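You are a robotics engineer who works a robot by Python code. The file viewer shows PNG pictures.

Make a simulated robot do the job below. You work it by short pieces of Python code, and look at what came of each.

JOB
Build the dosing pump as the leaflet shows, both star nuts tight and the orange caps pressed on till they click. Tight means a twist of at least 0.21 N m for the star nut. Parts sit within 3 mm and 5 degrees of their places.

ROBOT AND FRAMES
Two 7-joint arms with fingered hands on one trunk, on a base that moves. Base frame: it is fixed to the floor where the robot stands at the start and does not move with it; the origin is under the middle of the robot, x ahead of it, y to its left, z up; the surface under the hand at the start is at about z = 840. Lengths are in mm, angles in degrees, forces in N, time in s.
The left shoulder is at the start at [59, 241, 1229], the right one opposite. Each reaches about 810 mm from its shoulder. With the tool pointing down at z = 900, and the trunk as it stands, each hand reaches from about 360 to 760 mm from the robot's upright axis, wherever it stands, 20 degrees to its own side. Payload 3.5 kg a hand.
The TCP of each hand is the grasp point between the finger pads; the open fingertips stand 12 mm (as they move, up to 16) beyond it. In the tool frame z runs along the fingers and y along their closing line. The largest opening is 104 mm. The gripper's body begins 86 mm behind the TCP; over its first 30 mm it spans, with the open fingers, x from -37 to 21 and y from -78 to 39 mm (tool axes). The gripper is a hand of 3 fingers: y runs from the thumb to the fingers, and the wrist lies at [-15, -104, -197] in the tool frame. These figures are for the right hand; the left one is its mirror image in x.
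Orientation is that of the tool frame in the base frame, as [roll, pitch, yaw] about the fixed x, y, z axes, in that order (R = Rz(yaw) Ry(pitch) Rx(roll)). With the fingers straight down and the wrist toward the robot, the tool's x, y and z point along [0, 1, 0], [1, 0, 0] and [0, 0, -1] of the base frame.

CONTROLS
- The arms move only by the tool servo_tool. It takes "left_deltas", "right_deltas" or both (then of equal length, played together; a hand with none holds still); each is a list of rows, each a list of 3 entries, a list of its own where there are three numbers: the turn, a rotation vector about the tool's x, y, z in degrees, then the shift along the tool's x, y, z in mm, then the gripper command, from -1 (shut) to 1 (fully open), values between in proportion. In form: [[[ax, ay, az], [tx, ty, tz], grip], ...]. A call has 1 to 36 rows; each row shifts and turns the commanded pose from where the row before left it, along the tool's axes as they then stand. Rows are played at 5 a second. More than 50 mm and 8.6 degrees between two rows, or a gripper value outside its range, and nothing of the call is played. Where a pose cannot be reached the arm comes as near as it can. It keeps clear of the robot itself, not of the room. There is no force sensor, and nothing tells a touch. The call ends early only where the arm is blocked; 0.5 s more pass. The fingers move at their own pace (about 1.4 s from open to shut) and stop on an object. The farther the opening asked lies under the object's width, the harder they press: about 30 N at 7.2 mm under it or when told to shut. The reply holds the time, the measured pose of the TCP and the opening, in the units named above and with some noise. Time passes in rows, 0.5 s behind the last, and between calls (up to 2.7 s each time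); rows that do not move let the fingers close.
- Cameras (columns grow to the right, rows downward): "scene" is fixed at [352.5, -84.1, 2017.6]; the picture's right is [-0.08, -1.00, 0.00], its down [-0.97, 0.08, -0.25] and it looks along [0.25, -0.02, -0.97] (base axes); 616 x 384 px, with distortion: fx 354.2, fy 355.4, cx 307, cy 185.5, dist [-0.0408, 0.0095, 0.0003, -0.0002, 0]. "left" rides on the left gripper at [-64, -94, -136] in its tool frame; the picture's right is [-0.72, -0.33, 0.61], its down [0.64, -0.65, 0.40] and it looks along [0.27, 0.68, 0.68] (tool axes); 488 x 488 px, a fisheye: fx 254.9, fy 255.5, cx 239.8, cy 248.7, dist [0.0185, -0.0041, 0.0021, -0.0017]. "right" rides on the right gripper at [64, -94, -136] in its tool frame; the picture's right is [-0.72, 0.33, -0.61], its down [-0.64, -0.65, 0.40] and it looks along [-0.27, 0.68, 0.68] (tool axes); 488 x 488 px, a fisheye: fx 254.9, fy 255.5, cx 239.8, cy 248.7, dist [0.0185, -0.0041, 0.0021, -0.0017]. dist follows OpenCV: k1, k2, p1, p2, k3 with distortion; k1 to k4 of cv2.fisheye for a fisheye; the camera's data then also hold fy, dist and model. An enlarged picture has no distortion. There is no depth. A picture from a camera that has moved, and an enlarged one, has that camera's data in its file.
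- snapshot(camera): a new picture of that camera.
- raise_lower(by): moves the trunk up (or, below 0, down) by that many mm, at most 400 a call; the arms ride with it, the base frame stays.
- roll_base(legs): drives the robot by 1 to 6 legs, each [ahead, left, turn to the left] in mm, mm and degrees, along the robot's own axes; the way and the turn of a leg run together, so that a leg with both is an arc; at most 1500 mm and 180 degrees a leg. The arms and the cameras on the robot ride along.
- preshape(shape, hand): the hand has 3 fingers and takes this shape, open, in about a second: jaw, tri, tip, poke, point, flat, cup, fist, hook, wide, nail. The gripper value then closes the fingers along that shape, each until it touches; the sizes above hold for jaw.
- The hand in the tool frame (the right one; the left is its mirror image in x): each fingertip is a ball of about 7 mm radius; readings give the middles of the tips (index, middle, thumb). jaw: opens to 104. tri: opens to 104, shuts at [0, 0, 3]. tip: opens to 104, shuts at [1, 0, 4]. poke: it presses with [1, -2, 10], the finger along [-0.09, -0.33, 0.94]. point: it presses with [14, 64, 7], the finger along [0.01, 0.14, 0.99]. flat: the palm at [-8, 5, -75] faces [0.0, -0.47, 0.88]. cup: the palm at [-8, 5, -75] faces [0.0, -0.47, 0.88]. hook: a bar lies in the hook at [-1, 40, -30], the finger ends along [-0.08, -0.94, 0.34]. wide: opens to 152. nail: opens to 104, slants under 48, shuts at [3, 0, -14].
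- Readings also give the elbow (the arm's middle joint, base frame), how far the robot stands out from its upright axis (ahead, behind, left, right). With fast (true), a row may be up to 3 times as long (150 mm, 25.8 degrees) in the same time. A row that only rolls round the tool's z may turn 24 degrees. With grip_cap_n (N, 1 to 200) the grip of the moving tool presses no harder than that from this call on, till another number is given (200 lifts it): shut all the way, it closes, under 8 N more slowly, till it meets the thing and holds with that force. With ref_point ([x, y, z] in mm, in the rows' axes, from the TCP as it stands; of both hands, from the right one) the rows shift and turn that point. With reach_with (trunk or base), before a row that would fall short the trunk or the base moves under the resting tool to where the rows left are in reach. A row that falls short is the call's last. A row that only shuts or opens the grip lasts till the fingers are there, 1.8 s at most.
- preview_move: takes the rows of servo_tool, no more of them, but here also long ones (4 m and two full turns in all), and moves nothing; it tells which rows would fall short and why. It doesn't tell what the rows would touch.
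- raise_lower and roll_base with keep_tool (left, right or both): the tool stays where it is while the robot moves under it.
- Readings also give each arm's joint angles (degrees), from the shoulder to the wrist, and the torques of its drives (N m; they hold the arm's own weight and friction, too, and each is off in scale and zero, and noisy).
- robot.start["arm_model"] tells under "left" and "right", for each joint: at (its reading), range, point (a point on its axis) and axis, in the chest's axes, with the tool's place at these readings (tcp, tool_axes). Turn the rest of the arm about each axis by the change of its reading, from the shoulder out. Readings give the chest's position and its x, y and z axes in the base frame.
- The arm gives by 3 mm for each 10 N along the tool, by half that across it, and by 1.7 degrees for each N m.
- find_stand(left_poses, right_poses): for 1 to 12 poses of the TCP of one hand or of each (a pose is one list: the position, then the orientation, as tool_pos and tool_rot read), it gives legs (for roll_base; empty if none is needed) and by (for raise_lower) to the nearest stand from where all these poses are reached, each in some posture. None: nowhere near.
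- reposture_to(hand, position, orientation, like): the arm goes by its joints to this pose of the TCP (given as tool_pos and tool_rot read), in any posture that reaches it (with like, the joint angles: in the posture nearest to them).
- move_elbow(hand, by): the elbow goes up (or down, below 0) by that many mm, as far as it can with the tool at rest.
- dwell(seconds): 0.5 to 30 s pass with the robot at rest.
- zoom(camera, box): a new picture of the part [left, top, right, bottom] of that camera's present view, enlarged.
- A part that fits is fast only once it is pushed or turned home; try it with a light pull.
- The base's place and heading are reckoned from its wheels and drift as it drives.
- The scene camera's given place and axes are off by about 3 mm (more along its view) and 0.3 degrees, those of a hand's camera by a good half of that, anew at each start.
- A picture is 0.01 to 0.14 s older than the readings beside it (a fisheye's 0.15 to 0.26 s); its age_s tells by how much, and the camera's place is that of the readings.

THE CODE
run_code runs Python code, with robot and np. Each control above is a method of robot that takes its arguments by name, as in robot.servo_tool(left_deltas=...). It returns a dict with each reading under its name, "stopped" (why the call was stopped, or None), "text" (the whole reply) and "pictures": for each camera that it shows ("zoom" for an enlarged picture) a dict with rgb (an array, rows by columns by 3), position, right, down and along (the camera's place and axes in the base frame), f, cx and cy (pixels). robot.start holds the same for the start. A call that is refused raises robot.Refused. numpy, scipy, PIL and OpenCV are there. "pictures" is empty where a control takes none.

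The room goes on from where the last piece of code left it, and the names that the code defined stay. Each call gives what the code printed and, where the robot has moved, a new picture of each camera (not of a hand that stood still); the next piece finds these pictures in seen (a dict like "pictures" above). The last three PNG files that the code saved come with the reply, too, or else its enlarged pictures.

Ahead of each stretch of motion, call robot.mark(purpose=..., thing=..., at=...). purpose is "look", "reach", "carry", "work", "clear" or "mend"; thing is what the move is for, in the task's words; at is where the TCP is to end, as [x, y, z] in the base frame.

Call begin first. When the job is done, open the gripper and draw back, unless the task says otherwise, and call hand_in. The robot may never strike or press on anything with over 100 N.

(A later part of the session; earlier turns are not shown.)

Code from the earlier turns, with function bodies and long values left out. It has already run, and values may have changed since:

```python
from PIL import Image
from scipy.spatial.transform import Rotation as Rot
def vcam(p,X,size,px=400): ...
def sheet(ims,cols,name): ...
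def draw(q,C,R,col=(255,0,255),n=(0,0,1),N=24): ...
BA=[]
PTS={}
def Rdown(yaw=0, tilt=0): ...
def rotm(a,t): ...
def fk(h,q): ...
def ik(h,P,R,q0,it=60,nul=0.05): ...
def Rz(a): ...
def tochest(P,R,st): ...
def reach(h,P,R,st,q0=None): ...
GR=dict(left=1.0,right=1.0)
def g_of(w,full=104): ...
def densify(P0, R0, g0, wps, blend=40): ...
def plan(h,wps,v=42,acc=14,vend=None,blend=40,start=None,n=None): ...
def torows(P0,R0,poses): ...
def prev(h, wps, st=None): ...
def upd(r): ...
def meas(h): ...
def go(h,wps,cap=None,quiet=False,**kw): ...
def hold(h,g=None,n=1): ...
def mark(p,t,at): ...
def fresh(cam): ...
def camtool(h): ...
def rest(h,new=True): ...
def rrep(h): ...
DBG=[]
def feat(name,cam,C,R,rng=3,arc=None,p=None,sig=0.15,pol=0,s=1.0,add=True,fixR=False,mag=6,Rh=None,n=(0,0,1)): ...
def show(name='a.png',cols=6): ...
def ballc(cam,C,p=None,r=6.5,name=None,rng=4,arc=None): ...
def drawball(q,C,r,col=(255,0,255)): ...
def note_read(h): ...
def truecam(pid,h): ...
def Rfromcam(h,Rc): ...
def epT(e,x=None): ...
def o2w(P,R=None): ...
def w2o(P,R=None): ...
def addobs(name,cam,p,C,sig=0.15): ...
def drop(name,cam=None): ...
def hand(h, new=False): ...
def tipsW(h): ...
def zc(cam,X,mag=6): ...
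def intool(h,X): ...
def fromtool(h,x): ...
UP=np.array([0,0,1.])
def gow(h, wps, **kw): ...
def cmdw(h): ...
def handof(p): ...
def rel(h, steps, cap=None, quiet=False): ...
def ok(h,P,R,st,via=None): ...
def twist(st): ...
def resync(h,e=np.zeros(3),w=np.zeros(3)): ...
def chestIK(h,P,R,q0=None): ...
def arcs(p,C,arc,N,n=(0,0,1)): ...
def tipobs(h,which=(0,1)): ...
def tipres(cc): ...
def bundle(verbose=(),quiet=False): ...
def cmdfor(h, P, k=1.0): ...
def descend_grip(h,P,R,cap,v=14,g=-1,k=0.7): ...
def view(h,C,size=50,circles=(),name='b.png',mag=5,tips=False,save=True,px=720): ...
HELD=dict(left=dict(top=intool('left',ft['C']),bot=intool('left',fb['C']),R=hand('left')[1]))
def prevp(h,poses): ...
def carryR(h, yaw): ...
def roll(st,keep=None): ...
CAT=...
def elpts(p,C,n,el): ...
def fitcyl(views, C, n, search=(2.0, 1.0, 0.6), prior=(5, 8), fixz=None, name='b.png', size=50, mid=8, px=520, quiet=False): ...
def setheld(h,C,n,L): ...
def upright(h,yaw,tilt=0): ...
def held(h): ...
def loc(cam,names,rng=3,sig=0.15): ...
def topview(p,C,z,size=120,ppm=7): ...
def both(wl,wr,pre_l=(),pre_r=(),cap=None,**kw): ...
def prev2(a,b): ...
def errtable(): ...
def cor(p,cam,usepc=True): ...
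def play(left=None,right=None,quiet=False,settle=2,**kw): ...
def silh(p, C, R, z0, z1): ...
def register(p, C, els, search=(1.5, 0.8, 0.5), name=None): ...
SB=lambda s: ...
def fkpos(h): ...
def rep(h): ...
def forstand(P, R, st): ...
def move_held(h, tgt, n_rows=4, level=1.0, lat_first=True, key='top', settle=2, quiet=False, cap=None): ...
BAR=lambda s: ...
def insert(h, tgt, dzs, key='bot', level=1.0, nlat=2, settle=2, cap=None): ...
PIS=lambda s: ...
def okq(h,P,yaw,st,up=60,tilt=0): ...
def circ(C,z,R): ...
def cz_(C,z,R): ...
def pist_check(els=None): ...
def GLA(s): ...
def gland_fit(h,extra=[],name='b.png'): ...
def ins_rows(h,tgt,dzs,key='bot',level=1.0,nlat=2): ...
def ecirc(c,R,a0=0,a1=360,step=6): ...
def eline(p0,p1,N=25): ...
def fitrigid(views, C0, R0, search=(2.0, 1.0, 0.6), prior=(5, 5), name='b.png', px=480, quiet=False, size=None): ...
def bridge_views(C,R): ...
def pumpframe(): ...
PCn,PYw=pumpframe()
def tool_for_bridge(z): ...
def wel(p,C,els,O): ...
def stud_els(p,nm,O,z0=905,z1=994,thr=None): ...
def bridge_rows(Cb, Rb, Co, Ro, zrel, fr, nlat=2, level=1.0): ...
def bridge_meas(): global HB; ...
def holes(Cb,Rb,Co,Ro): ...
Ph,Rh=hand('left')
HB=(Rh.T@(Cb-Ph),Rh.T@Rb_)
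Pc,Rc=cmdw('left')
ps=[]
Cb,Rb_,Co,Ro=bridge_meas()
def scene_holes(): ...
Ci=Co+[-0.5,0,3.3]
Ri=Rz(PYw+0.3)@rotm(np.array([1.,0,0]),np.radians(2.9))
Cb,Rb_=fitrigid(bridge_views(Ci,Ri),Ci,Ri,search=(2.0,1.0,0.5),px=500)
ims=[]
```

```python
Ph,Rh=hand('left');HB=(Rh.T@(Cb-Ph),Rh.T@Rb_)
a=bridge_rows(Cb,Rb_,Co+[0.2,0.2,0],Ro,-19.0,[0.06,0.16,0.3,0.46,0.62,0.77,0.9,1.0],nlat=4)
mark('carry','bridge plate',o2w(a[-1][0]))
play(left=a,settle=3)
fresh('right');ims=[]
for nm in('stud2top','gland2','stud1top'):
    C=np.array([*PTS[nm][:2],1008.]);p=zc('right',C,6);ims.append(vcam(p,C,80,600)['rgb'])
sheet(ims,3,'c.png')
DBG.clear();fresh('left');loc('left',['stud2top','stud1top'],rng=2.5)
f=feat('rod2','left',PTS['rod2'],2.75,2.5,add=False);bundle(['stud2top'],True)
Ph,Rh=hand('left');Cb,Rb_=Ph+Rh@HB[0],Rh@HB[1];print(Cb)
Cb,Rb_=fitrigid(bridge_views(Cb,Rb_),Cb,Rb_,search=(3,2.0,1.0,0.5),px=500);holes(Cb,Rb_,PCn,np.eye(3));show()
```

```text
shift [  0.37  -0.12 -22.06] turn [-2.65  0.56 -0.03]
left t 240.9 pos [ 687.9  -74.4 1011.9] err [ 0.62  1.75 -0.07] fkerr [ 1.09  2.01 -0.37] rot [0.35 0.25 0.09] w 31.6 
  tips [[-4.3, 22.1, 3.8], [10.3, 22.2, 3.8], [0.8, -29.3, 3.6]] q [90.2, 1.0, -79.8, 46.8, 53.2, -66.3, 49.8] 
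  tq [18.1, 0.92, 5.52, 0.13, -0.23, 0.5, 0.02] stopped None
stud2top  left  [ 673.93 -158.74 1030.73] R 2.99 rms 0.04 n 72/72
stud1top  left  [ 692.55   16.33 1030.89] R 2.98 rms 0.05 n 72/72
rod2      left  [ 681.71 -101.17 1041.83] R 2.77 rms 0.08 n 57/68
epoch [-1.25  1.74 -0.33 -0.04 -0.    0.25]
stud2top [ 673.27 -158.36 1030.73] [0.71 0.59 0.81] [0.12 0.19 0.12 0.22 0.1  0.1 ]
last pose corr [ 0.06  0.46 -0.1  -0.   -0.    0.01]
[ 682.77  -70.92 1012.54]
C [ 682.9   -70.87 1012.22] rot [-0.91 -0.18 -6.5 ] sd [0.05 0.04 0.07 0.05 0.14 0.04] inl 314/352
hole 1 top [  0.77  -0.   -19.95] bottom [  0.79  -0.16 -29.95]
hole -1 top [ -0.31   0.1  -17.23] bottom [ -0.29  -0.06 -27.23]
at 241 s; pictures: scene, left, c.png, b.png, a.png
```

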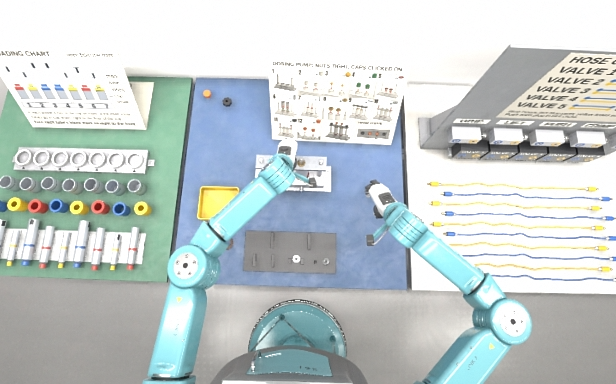

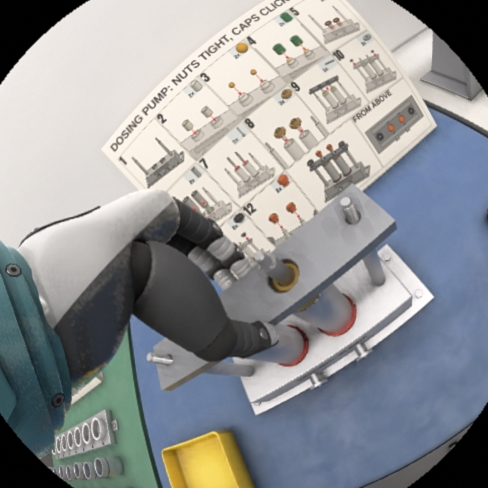

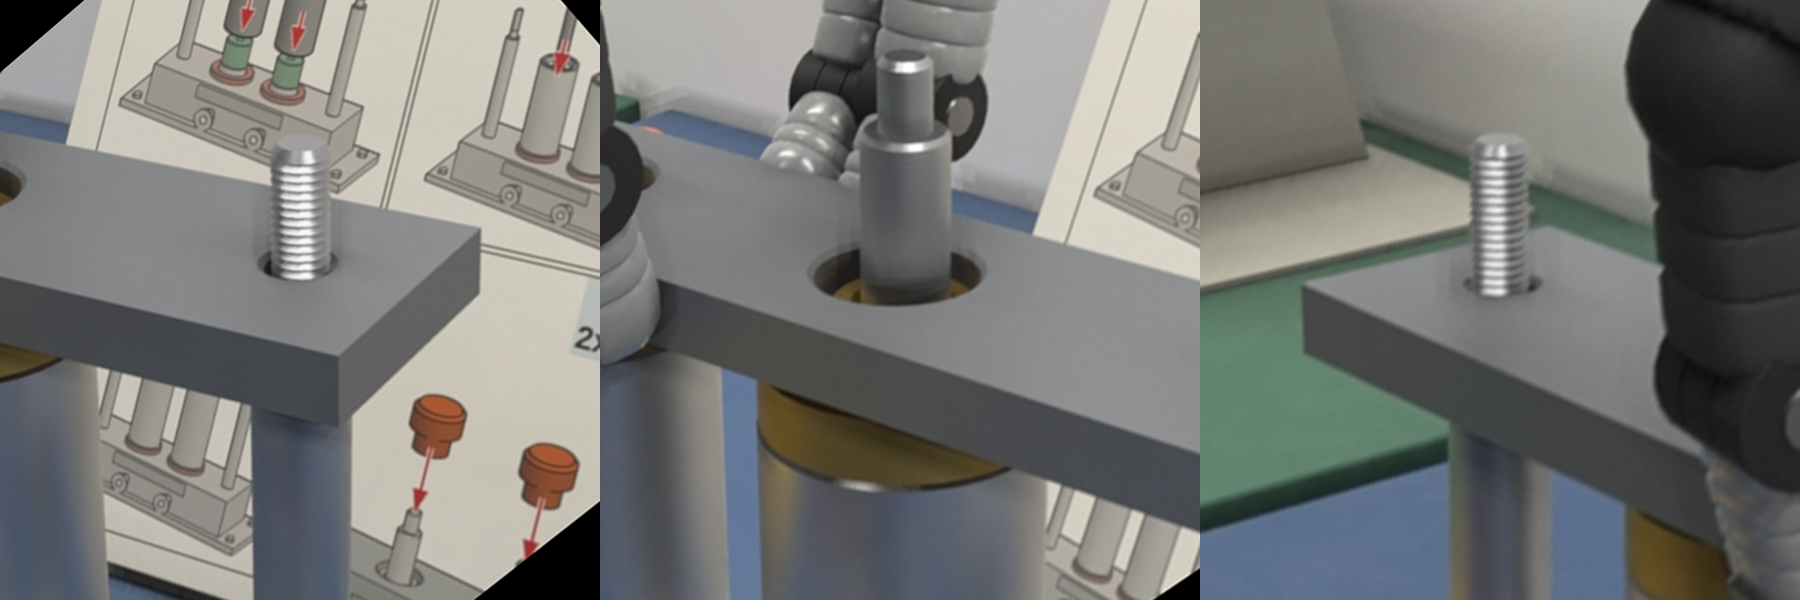

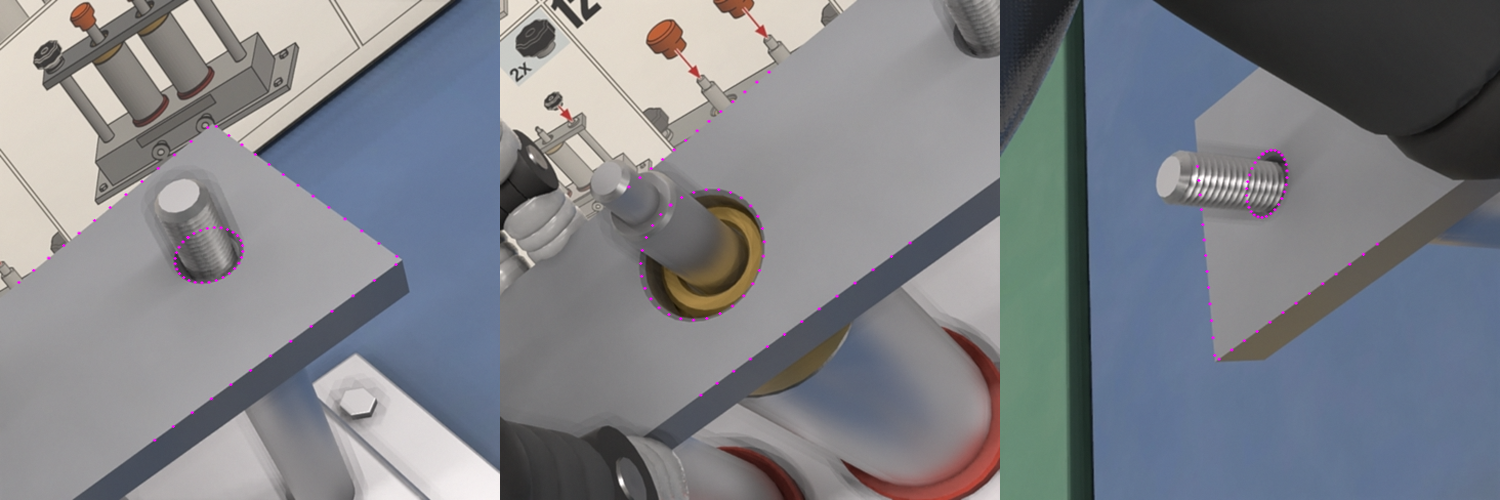

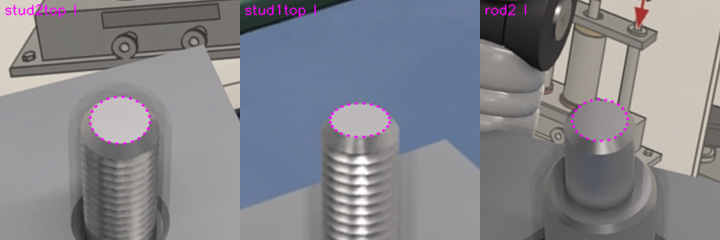

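```python
Ph,Rh=hand('left');HB=(Rh.T@(Cb-Ph),Rh.T@Rb_)
a=bridge_rows(Cb,Rb_,np.array([Cb[0],Cb[1],PCn[2]]),Rz(-0.2),-21.8,[0.4,0.8,1.0],nlat=2)
play(left=a,settle=2)
fresh('right');ims=[]
for nm in('stud2top','gland2','stud1top'):
    C=np.array([*PTS[nm][:2],1008.]);p=zc('right',C,6);ims.append(vcam(p,C,80,600)['rgb'])
sheet(ims,3,'c.png')
DBG.clear();fresh('left');loc('left',['stud2top','stud1top'],rng=2.5);bundle(['stud2top'],True)
Cb=PCn+[0,0,-20.3];Rb_=Rz(PYw)
Cb,Rb_=fitrigid(bridge_views(Cb,Rb_),Cb,Rb_,search=(2.0,1.0,0.5),px=500);holes(Cb,Rb_,PCn,np.eye(3))
```

```text
shift [ 0.    0.   -3.21] turn [0.91 0.13 0.15]
left t 242.0 pos [ 687.3  -74.4 1009.5] err [0.02 1.72 0.77] fkerr [1.15 2.28 1.22] rot [ 0.21 -0.17 -0.15] w 31.2 
  tips [[-6.1, 22.5, 4.0], [10.3, 22.2, 3.8], [-0.2, -28.5, 2.7]] q [90.2, 0.5, -80.1, 46.1, 52.9, -66.4, 49.5] 
  tq [16.11, 1.19, 4.55, -0.57, -0.2, 0.16, -0.02] stopped None
stud2top  left  [ 673.04 -158.92 1030.73] R 2.99 rms 0.04 n 72/72
stud1top  left  [ 691.78   15.72 1030.86] R 2.98 rms 0.05 n 71/71
epoch [-1.25  1.76 -0.33 -0.04 -0.    0.25]
stud2top [ 673.28 -158.38 1030.71] [0.71 0.58 0.81] [0.19 0.12 0.22 0.09 0.1  0.05]
last pose corr [-0.48  0.21  0.12 -0.   -0.01  0.  ]
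C [ 682.92  -71.04 1010.54] rot [ 0.11 -0.25 -6.51] sd [0.05 0.04 0.07 0.05 0.14 0.04] inl 299/348
hole 1 top [  0.79  -0.18 -20.09] bottom [  0.84  -0.16 -30.09]
hole -1 top [ -0.3   -0.05 -20.46] bottom [ -0.26  -0.04 -30.46]
at 242 s; pictures: scene, c.png, b.png
```

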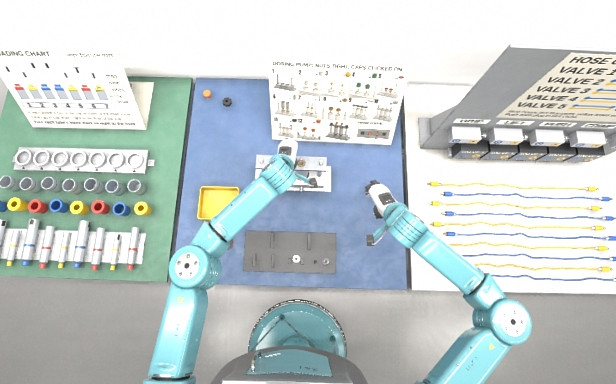

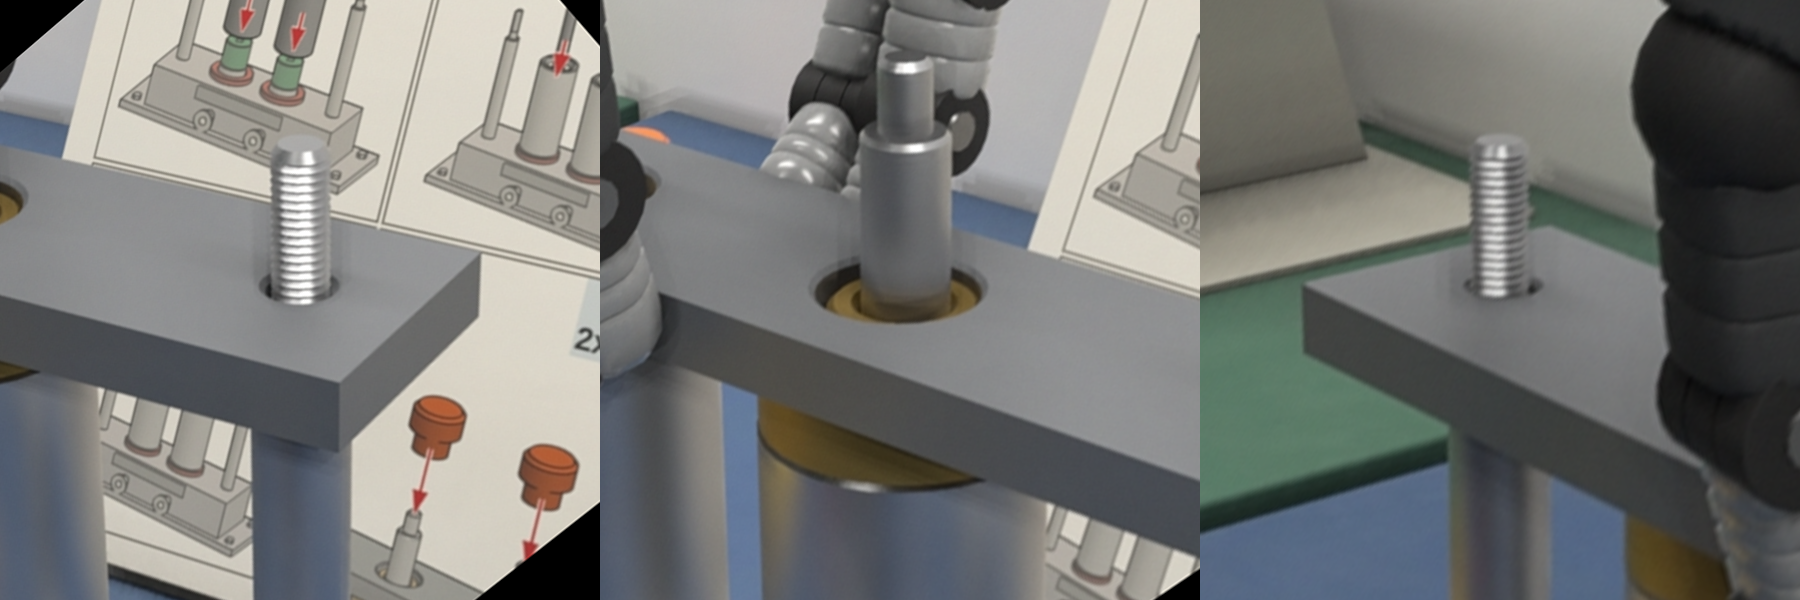

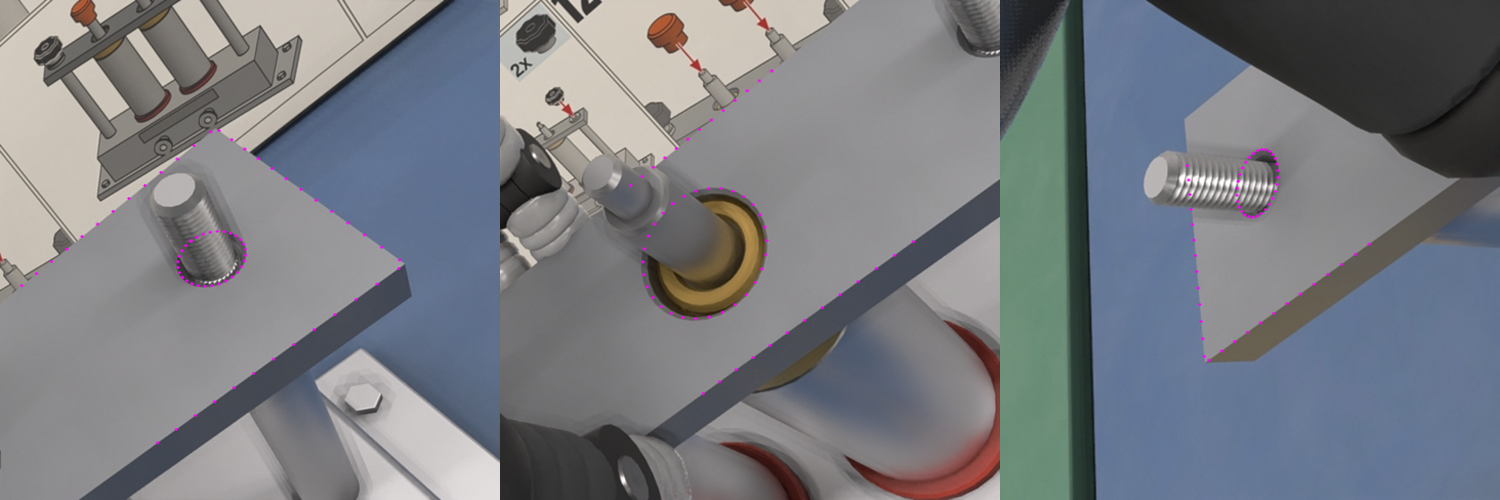

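```python
BT=1010.5
Pl0,Rl0=cmdw('left');Rl=Rdown(-6);Pl=np.array([*PTS['wash1'][:2],915.0])
pre=hold('left',g_of(56),1)
a=pre+plan('left',gow('left',[(Pl0+[0,0,66],Rl0,g_of(60)),((590,-66,1066),Rl,g_of(80)),(Pl+[25,0,45],Rl,1),(Pl,Rl)]),start=pre[-1],v=42,blend=22)
print(len(a),prevp('left',a))
mark('reach','first washer',Pl)
play(left=a,settle=1)
upd(robot.preshape(shape='nail',hand='left'));GR['left']=1.0;rep('left')
DBG.clear();fresh('left');loc('left',['wash1','stud2top'],rng=3);show()
```

```text
14 every row is in reach
left t 246.2 pos [412.6 -60.4 913. ] err [ 1.81  3.43 -2.32] fkerr [ 1.54  2.68 -2.99] rot [ 0.27  0.07 -0.25] w 100.3 
  tips [[-5.9, 59.0, 2.8], [11.0, 57.9, 4.0], [-0.3, -59.3, 1.7]] q [77.3, 15.4, -95.8, 117.9, 32.7, -97.4, 100.8] 
  tq [11.58, 0.22, 6.23, 0.27, -0.47, -0.19, 0.02] stopped None
left t 247.1 pos [412.9 -60.2 913.2] err [ 2.11  3.63 -2.12] fkerr [ 1.9   3.14 -2.81] rot [ 0.28  0.17 -0.25] w 98.4 
  tips [[-1.5, 59.7, 2.0], [8.9, -2.8, -42.1], [-0.5, -59.4, 2.0]] q [77.3, 15.5, -95.7, 117.9, 32.8, -97.4, 100.8] 
  tq [11.93, 0.57, 5.99, 0.19, -0.43, -0.13, 0.02] stopped None
wash1     left  [409.2  -63.28 849.46] R 10.89 rms 0.03 n 62/67
stud2top  left  [ 670.04 -157.76 1030.71] R 2.11 rms 0.19 n 39/63
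   dropped
at 247 s; pictures: scene, left, a.png
```

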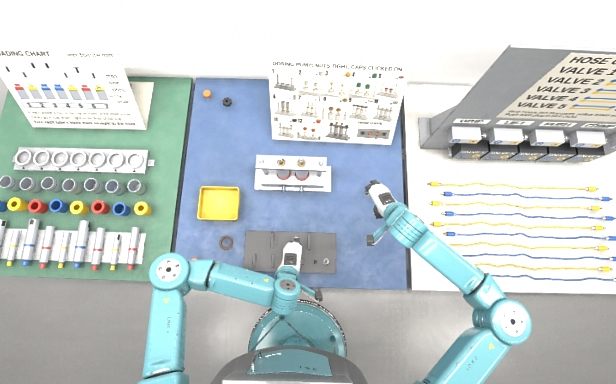

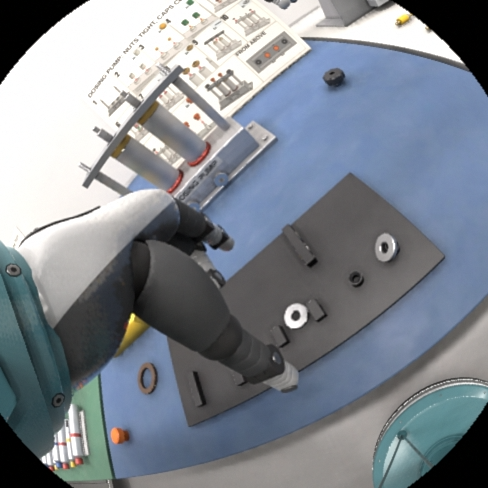

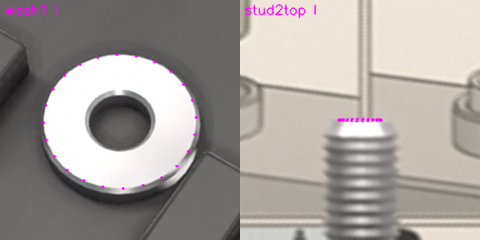

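```python
DBG.clear();CAT['cup1']=(5.9,None)
loc('left',['nutB'],rng=3);bundle(['wash1'],True)
pw4=zc('left',[393,-155,855],6)
Pw=np.array([*PTS['wash1'][:2],866.0])-Rl@np.array([-1.5,0,0]);Pc=cmdfor('left',Pw,0.9)
a=plan('left',gow('left',[(Pc,Rl,g_of(33))]),v=14,acc=6,vend=3,n=6)
play(left=a,settle=3)
DBG.clear();fresh('left');loc('left',['wash1','nutB'],rng=3);bundle(['wash1'],True)
print(intool('left',PTS['wash1']),tipsW('left'))
view('left',PTS['wash1']+[0,0,8],80,tips=True,mag=4)
```

```text
nutB      left  [ 619.74 -328.72  861.59] R 4.04 rms 0.19 n 69/72
epoch [-1.24  1.76 -0.31 -0.04  0.    0.24]
wash1 [409.6  -62.89 849.44] [0.63 0.56 0.73] [0.13 0.08 0.09 0.04 0.01 0.05]
last pose corr [-0.45 -0.08 -0.22  0.01  0.01  0.04]
left t 249.2 pos [410.2 -62.9 866.5] err [ 1.44  2.41 -1.22] fkerr [ 0.93  2.53 -0.37] rot [ 0.28  0.17 -0.36] w 30.8 
  tips [[-1.4, 21.2, -14.0], [9.5, -3.7, -48.1], [-1.0, -22.9, -16.3]] q [72.8, 14.7, -100.4, 113.4, 26.7, -93.0, 102.3] 
  tq [10.96, 0.33, 5.95, 0.67, -0.45, -0.16, 0.01] stopped None
wash1     left  [409.63 -63.36 849.44] R 11.35 rms 0.11 n 45/58
nutB      left  [ 620.7  -328.75  861.6 ] R 4.02 rms 0.20 n 63/72
epoch [-1.24  1.77 -0.29 -0.04  0.01  0.23]
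wash1 [409.59 -62.88 849.41] [0.63 0.56 0.73] [0.07 0.08 0.04 0.01 0.03 0.08]
last pose corr [-0.25  0.21 -0.57  0.01  0.02  0.07]
[-1.52  1.01 17.25] [[429.69 -65.12 880.63]
 [406.15 -51.73 914.81]
 [385.91 -59.92 882.98]]
at 249 s; pictures: scene, left, b.png
```

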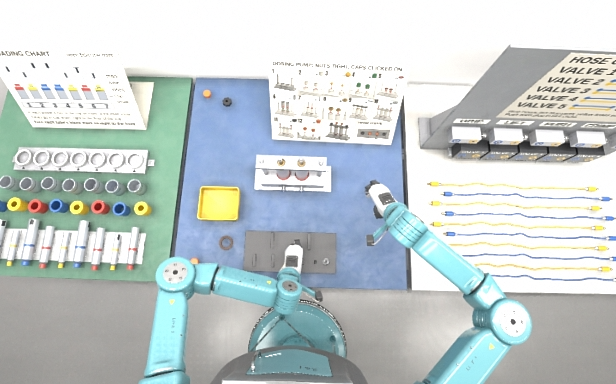

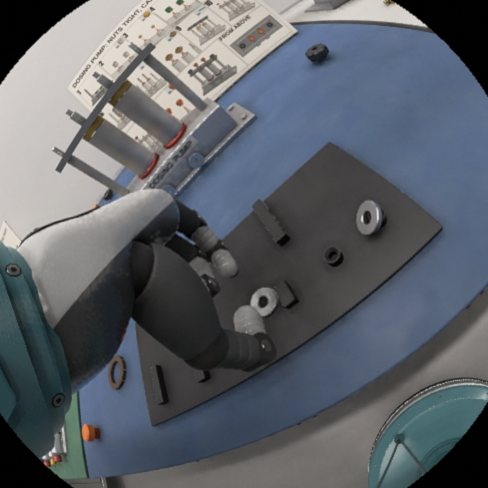

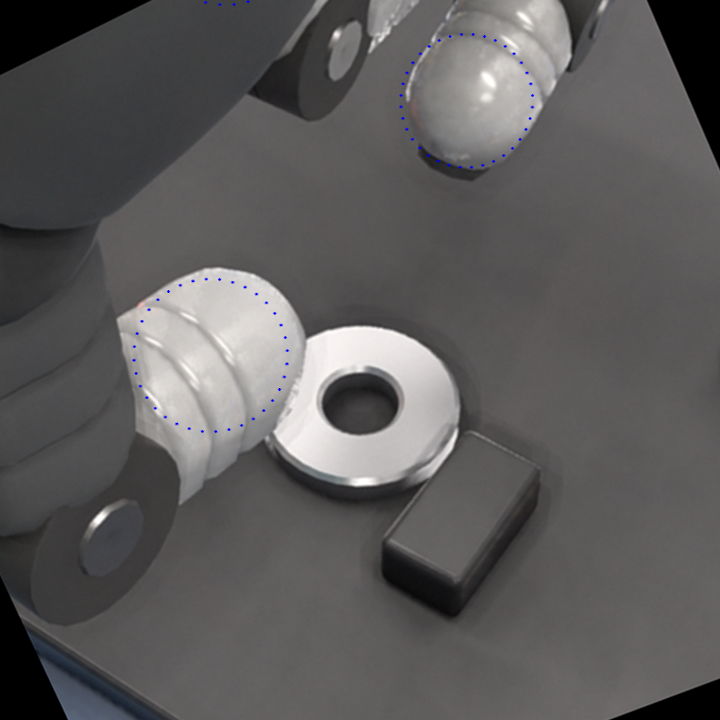

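```python
Pl0,Rl0=cmdw('left');d=hand('left')[1]@(intool('left',PTS['wash1'])-[-1.6,-0.1,-11.0]);print(d)
a=plan('left',gow('left',[(Pl0+d*[1,1,0.45],Rl0),(Pl0+d,Rl0)]),v=12,acc=8,vend=2.5)
mark('reach','first washer',Pl0+d)
play(left=a,settle=2)
DBG.clear();fresh('left');loc('left',['nutB'],rng=3);f=feat('w','left',PTS['wash1'],4.95,2.5,add=False)
print(intool('left',f['C']),tipsW('left'),hand('left')[0])
view('left',PTS['wash1']+[0,0,4],80,tips=True,mag=4)
```

```text
[  1.1    0.1  -28.25]
left t 250.7 pos [410.6 -61.6 839. ] err [ 0.73  3.6  -0.47] fkerr [ 1.33  2.48 -0.13] rot [ 0.28  0.17 -0.26] w 32.9 
  tips [[-2.7, 24.0, -13.6], [8.9, -4.5, -47.0], [-2.1, -24.1, -15.0]] q [70.0, 14.4, -102.3, 109.8, 23.3, -89.9, 102.4] 
  tq [11.56, -0.18, 5.91, 0.92, -0.44, -0.22, 0.02] stopped None
nutB      left  [ 620.6  -328.78  861.63] R 4.07 rms 0.19 n 54/72
w         left  [409.1  -62.51 849.41] R 4.44 rms 0.03 n 72/72
[ -1.64  -0.44 -10.85] [[433.29 -66.22 852.14]
 [406.22 -51.77 885.62]
 [385.54 -60.42 853.58]] [409.72 -60.87 838.57]
at 251 s; pictures: scene, left, b.png
```

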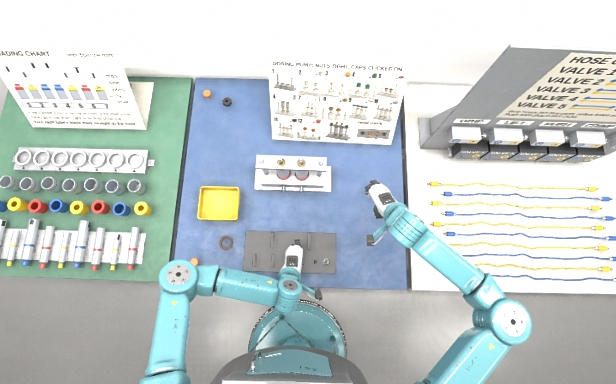

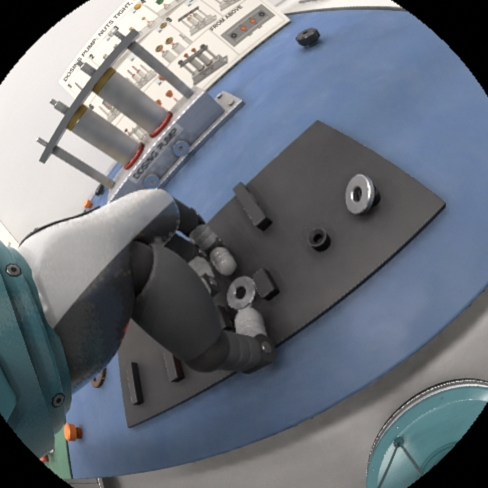

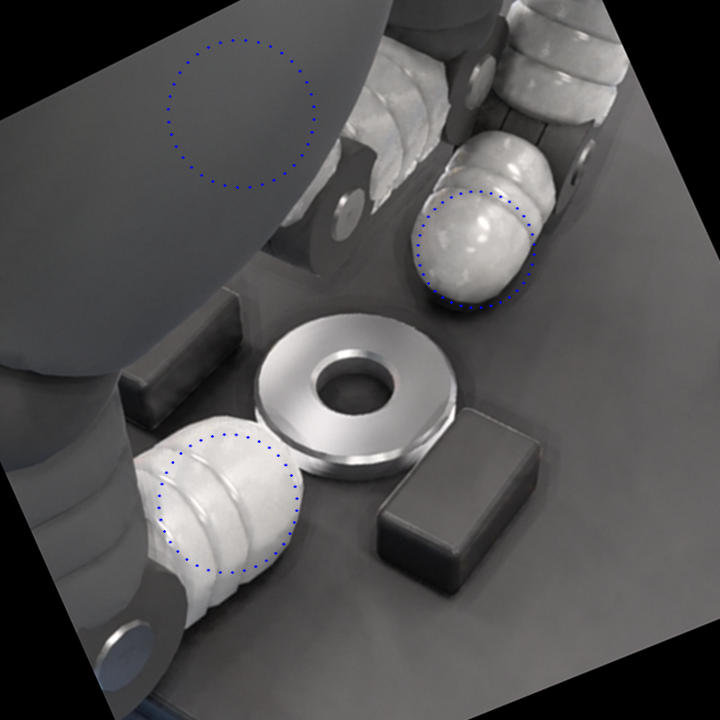

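```python
g0=GR['left']
rel('left',[((0,0,-1.2),g0),((0,0,-1.2),-1)],cap=5)
fresh('left');im1=view('left',PTS['wash1']+[0,0,4],70,tips=False,mag=4,save=False,px=600)
Image.fromarray(im1).save('a.png');print(tipsW('left'))
```

```text
left t 252.7 pos [410.6 -61.6 838.8] err [0.73 3.6  0.53] fkerr [0.76 2.17 0.71] rot [ 0.28  0.17 -0.26] w 17.0 
  tips [[-3.0, 15.3, -12.8], [9.0, -4.0, -53.3], [-2.4, -16.8, -14.2]] q [69.9, 14.4, -102.3, 109.8, 23.2, -89.8, 102.4] 
  tq [10.39, 0.39, 5.03, 0.53, -0.18, -0.12, 0.01] stopped None
[[424.64 -65.57 851.17]
 [406.73 -51.74 891.72]
 [392.79 -61.51 852.57]]
at 253 s; pictures: scene, left, a.png
```

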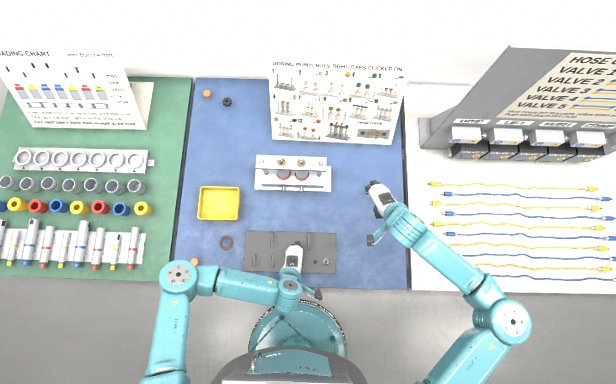

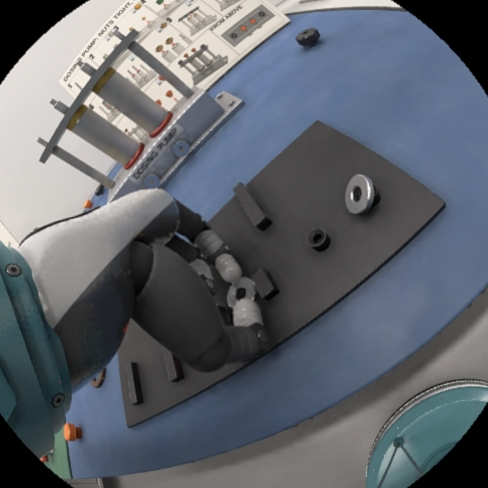

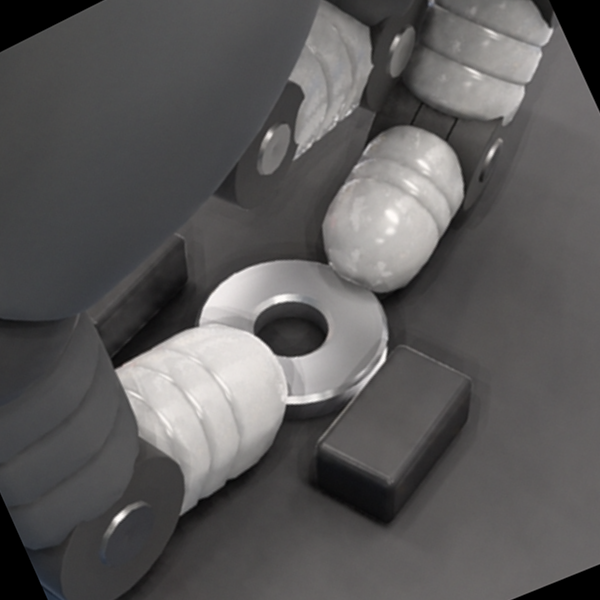

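```python
CAT.pop('wash1',None);W1=PTS['wash1'].copy()
mark('carry','first washer',cmdw('left')[0]+[0,0,30])
rel('left',[(0,0,5),(0,0,13),(0,0,21),(0,0,29)])
fresh('left');C=fromtool('left',[-1.7,-0.5,-10.5])
im1=view('left',C,70,tips=False,mag=4,save=False,px=600)
Image.fromarray(im1).save('a.png');print(tipsW('left'),C)
```

```text
left t 254.0 pos [411.7 -63.1 867.3] err [1.84 2.12 0.03] fkerr [3.59 3.25 0.31] rot [ 0.28  0.17 -0.36] w 16.3 
  tips [[-3.0, 15.3, -12.8], [9.0, -2.3, -55.7], [-2.4, -16.8, -14.2]] q [73.2, 14.7, -100.4, 113.2, 27.0, -92.7, 102.2] 
  tq [11.9, 0.03, 6.01, 0.45, -0.42, -0.21, 0.0] stopped None
[[426.04 -66.77 880.02]
 [409.92 -53.13 923.01]
 [394.2  -62.66 881.48]] [410.48 -63.74 877.76]
at 254 s; pictures: scene, left, a.png
```

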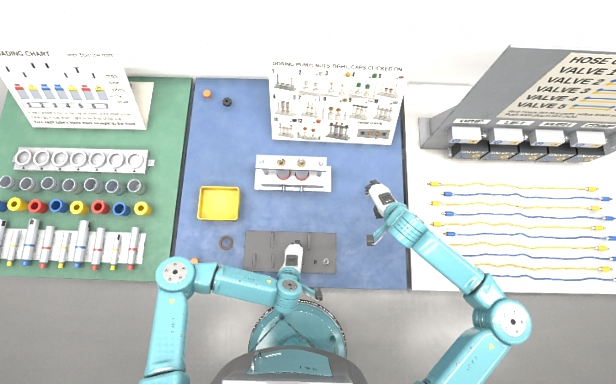

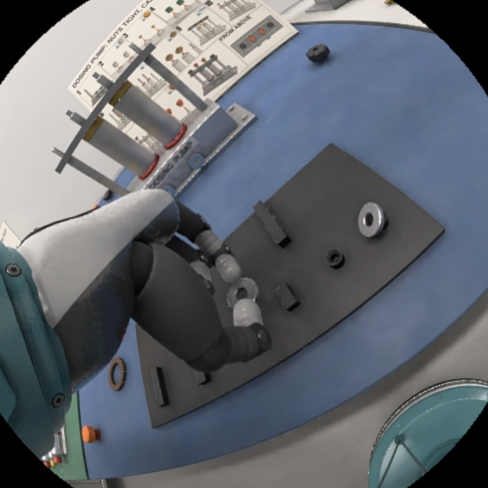

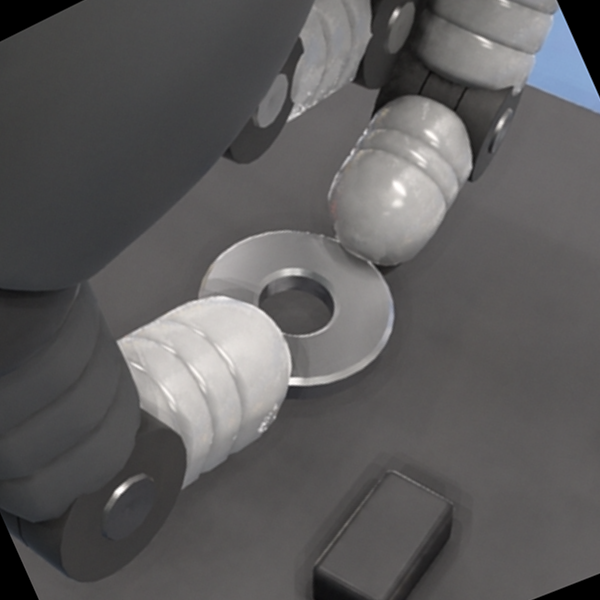

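```python
def WAS(s):
    m=lambda a,b:(-b,-a) if s>0 else (a,b)
    return [('c',0,10.9,m(0,115)),('c',0,10.9,m(165,255)),('c',0,4.9,m(-5,250)),('c',0.55,11.5,m(0,70)),('c',0.55,4.35,m(110,250))]
def washer_fit(h,C,n,extra=[],name='b.png',search=(1.0,0.45,0.35),rng=3):
    p=zc(h,C,6);f=feat('w',h,C,10.9,rng,p=p,add=False,n=n,arc=None)
    C,n=fitcyl([(p,WAS(1 if h=='right' else -1),0.01)]+extra,f['C'],n,search=search[1:],size=40,mid=0,px=600,name=name,prior=(1.5,8))
    print('in tool',intool(h,C),hand(h)[1].T@n);return C,n
C,n=washer_fit('left',C,UP)
```

```text
w         left  [408.83 -64.05 877.76] R 11.44 rms 0.15 n 42/46
C [408.84 -63.86 877.85] tilt(x,y) deg [0.36 1.15] sd [0.72 0.34 0.87 0.85 1.2 ] shifts [-0.  0.] inl 98/114
in tool [ -2.    -2.11 -10.6 ] [ 0.03  0.   -1.  ]
at 254 s; pictures: b.png
```

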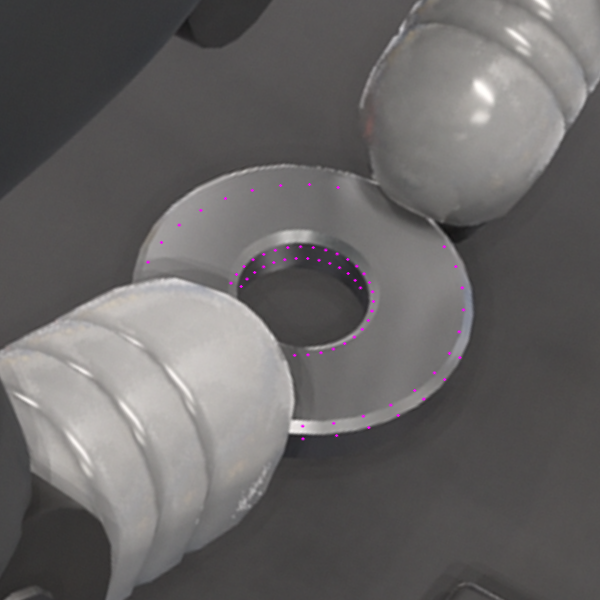

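```python
p=zc('left',C,6);q=vcam(p,C,40,600)
C1=C+q['right']*0.27-q['down']*0.8
C,n=fitcyl([(p,WAS(-1),0.01)],C1,UP,search=(0.4,0.3),size=40,mid=0,px=600,prior=(1.0,6))
print('in tool',intool('left',C),hand('left')[1].T@n)
```

```text
C [408.88 -64.11 879.22] tilt(x,y) deg [-1.19 -4.87] sd [0.48 0.23 0.59 0.69 0.94] shifts [-0. -0.] inl 132/132
in tool [ -2.25  -2.05 -11.97] [-0.08 -0.01 -1.  ]
at 254 s; pictures: b.png
```

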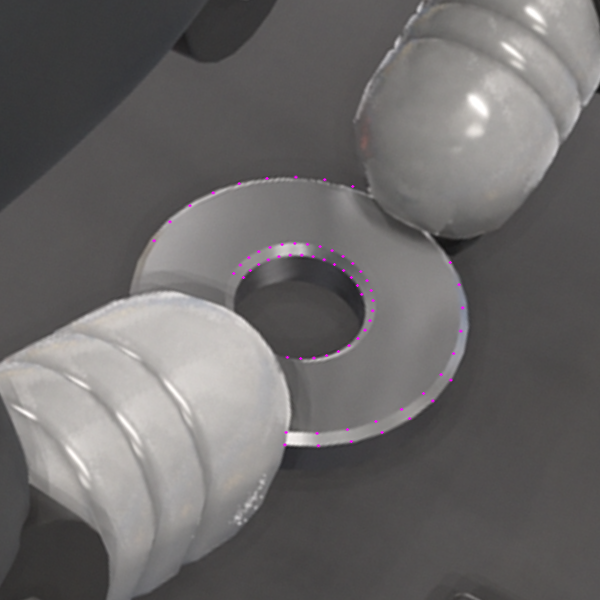

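```python
Ph,Rh=hand('left');HELD['left']=dict(top=np.array([-1.9,-1.5,-11.2]),n=np.array([-0.06,-0.01,-0.998]),L=3.8);HELD['left']['bot']=HELD['left']['top']-3.8*HELD['left']['n']
Rl=upright('left',-12);Pt=PTS['stud1top']+[0,0,9]-Rl@HELD['left']['bot'];Pt=Pt-[1.2,2.0,-0.5];print(Pt)
Pl0,Rl0=cmdw('left')
a=plan('left',gow('left',[(Pl0+[25,5,60],Rl0),((590,0,1040),Rl),(Pt+[-25,-1,10],Rl),(Pt,Rl)]),v=36,acc=9,blend=40)
print(len(a),prevp('left',a))
mark('carry','first washer',Pt)
play(left=a,settle=3)
DBG.clear();fresh('left');fresh('right')
PTS['rod2']=np.array([680.8,-100.7,1042.0])
loc('left',['stud2top','rod1','rod2'],rng=2.5);show()
```

```text
[ 692.55   15.39 1032.91]
15 every row is in reach
left t 257.8 pos [ 695.1   14.4 1031.7] err [ 1.08  1.24 -1.56] fkerr [ 1.09  3.05 -0.46] rot [ 0.3  -0.04  0.11] w 16.2 
  tips [[-3.0, 15.3, -12.8], [9.0, -2.3, -55.7], [-2.8, -17.2, -13.3]] q [91.2, 18.2, -79.0, 61.1, 61.1, -65.2, 40.3] 
  tq [16.67, 1.56, 5.8, -0.2, -0.15, 0.42, 0.05] stopped None
stud2top  left  [ 673.3  -158.54 1030.76] R 2.99 rms 0.10 n 63/65
rod1      left  [ 685.99  -40.57 1042.68] R 2.71 rms 0.08 n 62/70
rod2      left  [ 680.93 -101.62 1042.  ] R 2.89 rms 0.14 n 59/66
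at 258 s; pictures: scene, left, a.png
```

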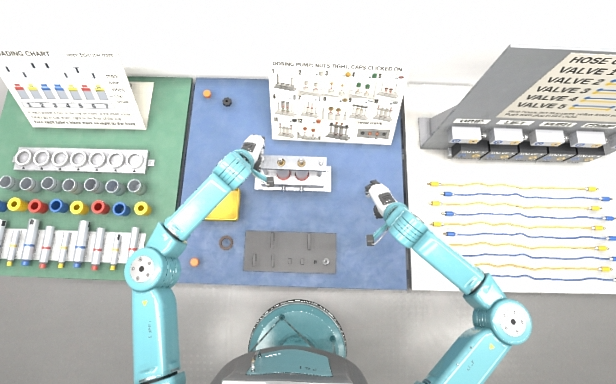

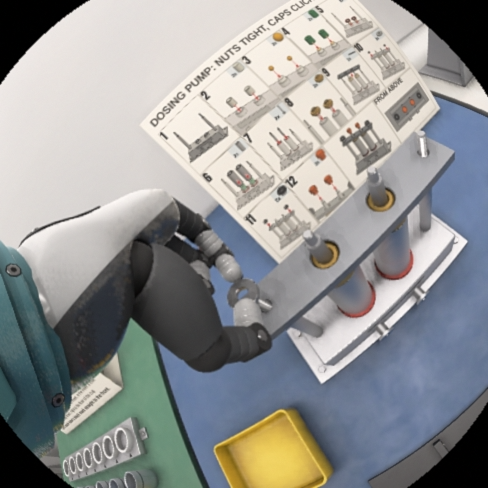

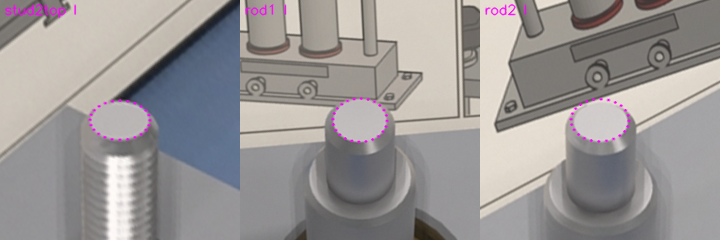

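```python
BA[-1]['name']='tip2';BA[-2]['name']='tip1';print([b['name'] for b in BA[-3:]])
PTS['tip1']=PTS['rod1'].copy();PTS['tip2']=PTS['rod2'].copy();CAT['tip1']=CAT['tip2']=(2.75,None)
C,n=held('left');print(C,n)
S=PTS['stud1top']
pl=zc('left',S+[0,0,6],6);pr=zc('right',S+[0,0,6],6)
ims=[]
for p in(pl,pr):
    q=vcam(p,S+[0,0,6],50,640);draw(q,S,3.0,N=24);draw(q,C,10.9,n=n,N=36);ims.append(q['rgb'])
sheet(ims,2,'a.png')
```

```text
['stud2top', 'tip1', 'tip2']
[ 692.21   15.75 1043.38] [-0.   -0.01  1.  ]
at 258 s; pictures: a.png
```

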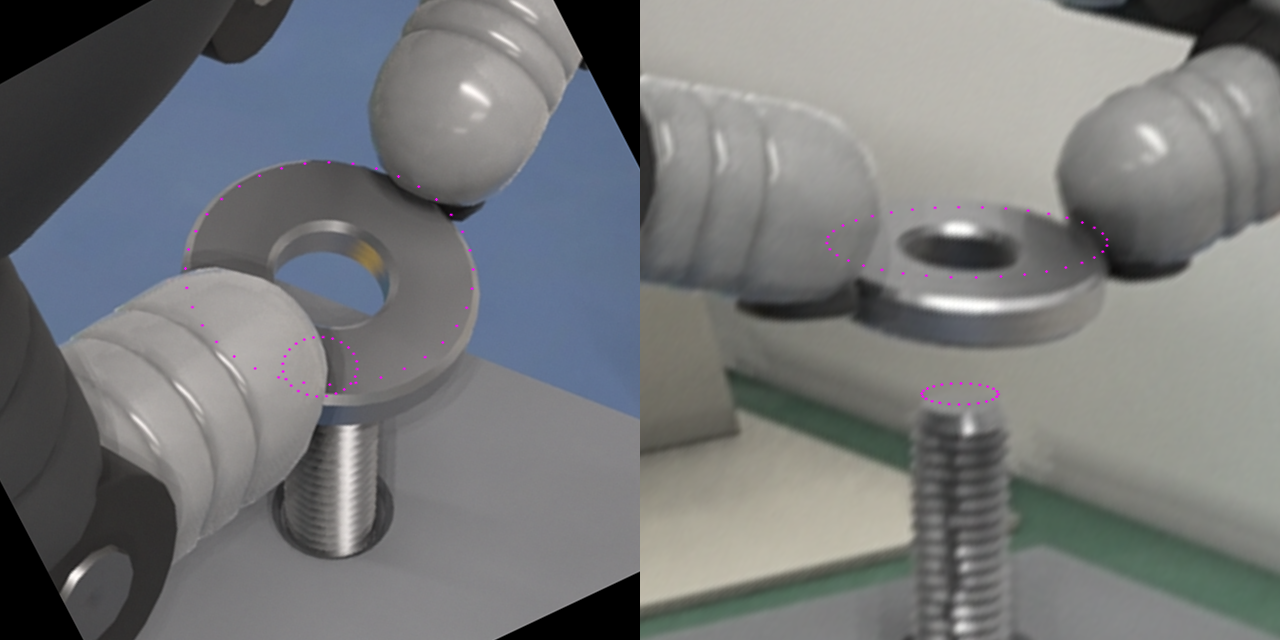

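```python
def regp(p,C,els,search=(1.5,0.8,0.5),name=None):
    return register(p,C,els,search,name)
pl2=regp(pl,S,[('s',10,18,3.95,1),('s',10,18,3.95,-1),('c',20.4,5.25,(-100,100))],name='c.png')
pr2=regp(pr,S,[('s',3,18,3.95,1),('s',3,18,3.95,-1),('c',0,3.0,(110,250)),('c',20.4,5.25,(-70,70))],name='a.png')
elsR=[('c',0,10.9,(10,100)),('c',0,10.9,(140,215)),('c',0,4.9,(-180,180)),('c',3.3,11.5,(-30,80)),('c',0.55,4.35,(110,250))]
n0=np.array([-0.03,-0.09,1.0]);n0/=np.linalg.norm(n0)
C,n=fitcyl([(pl2,WAS(-1),0.01),(pr2,elsR,0.01)],C+[0,0.3,-0.3],n0,search=(0.7,0.45,0.35),size=40,mid=0,px=600,prior=(2,6))
print('bot-S',C-3.8*n-S,'in tool',intool('left',C),hand('left')[1].T@n)
```

```text
reg left [ 0.13 -0.91 -0.15]
  reg right [-0.04 -0.27 -0.76]
C [ 691.72   16.23 1043.64] tilt(x,y) deg [-1.01 -7.95] sd [0.05 0.04 0.04 0.32 0.3 ] shifts [ 0.  0.  0. -0.] inl 276/284
bot-S [-0.35  0.28  8.96] in tool [ -1.55  -2.08 -11.48] [-0.19  0.   -0.98]
at 258 s; pictures: c.png, a.png, b.png
```

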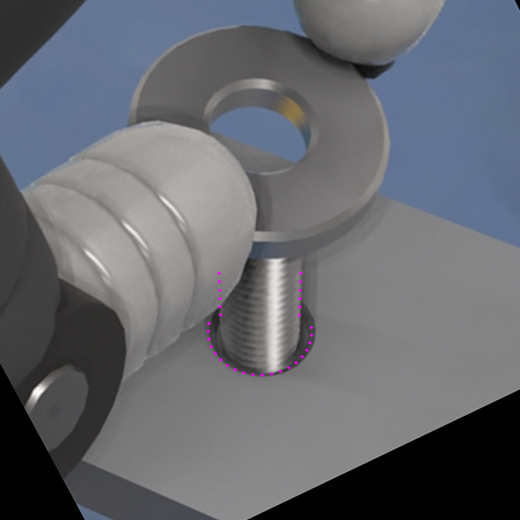

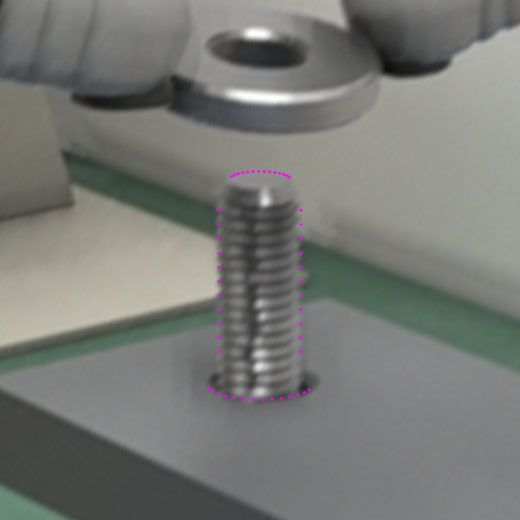

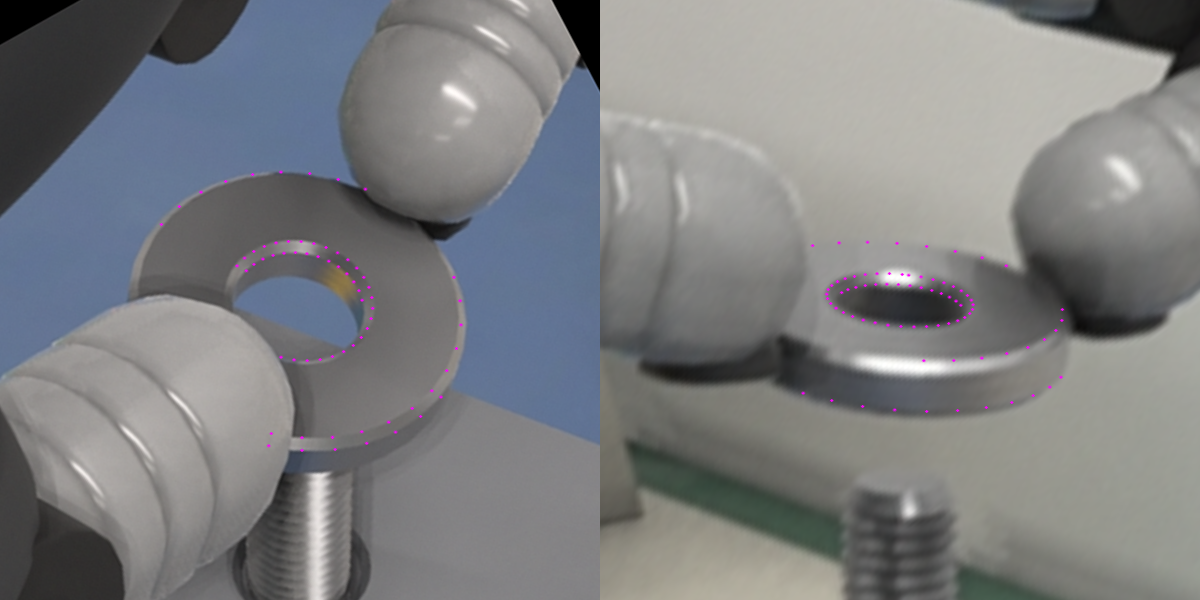

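```python
setheld('left',C,n,3.8)
def wcheck(S,h='left',oth='right'):
    fresh('left');fresh('right');C,n=held(h)
    pl=zc('left',S+[0,0,3],6);pr=zc('right',S+[0,0,3],6)
    pl2=regp(pl,S,[('s',14,18,3.95,1),('s',14,18,3.95,-1),('c',20.4,5.25,(-80,100))],search=(2,1,0.5),name='c.png')
    pr2=regp(pr,S,[('s',8,18,3.95,1),('s',8,18,3.95,-1),('c',20.4,5.25,(-80,80))],search=(2,1,0.5),name='a.png')
    C=C-(pl['position']-pl2['position'])
    C,n=fitcyl([(pl2,WAS(-1),0.01),(pr2,elsR,0.01)],C,n,search=(0.8,0.45,0.35),size=40,mid=0,px=600,prior=(2,6))
    print('bot-S',C-3.8*n-S,'in tool',intool(h,C),hand(h)[1].T@n);return C,n
rel('left',[(0.1,-0.1,-2.5),(0.2,-0.2,-5.5),(0.2,-0.2,-6.8)])
C,n=wcheck(S)
```

```text
left t 258.9 pos [ 694.7   14.6 1025.9] err [ 0.48  1.64 -0.56] fkerr [ 0.91  2.79 -1.92] rot [ 0.3  -0.04  0.11] w 16.2 
  tips [[-3.0, 15.3, -12.8], [9.0, -2.3, -55.7], [-2.6, -18.5, -14.2]] q [90.4, 18.1, -79.2, 61.0, 60.5, -64.5, 40.5] 
  tq [16.28, 1.58, 5.97, -0.18, -0.14, 0.48, -0.02] stopped None
  reg left [0.38 0.73 0.48]
  reg right [ 0.2  -0.35 -0.41]
C [ 690.98   15.08 1036.26] tilt(x,y) deg [ 0.05 -8.83] sd [0.06 0.05 0.04 0.35 0.32] shifts [ 0.  0.  0. -0.] inl 228/272
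bot-S [-1.16 -0.82  1.59] in tool [ -3.04  -1.97 -10.65] [-0.2   0.02 -0.98]
at 259 s; pictures: scene, left, c.png, a.png, b.png
```

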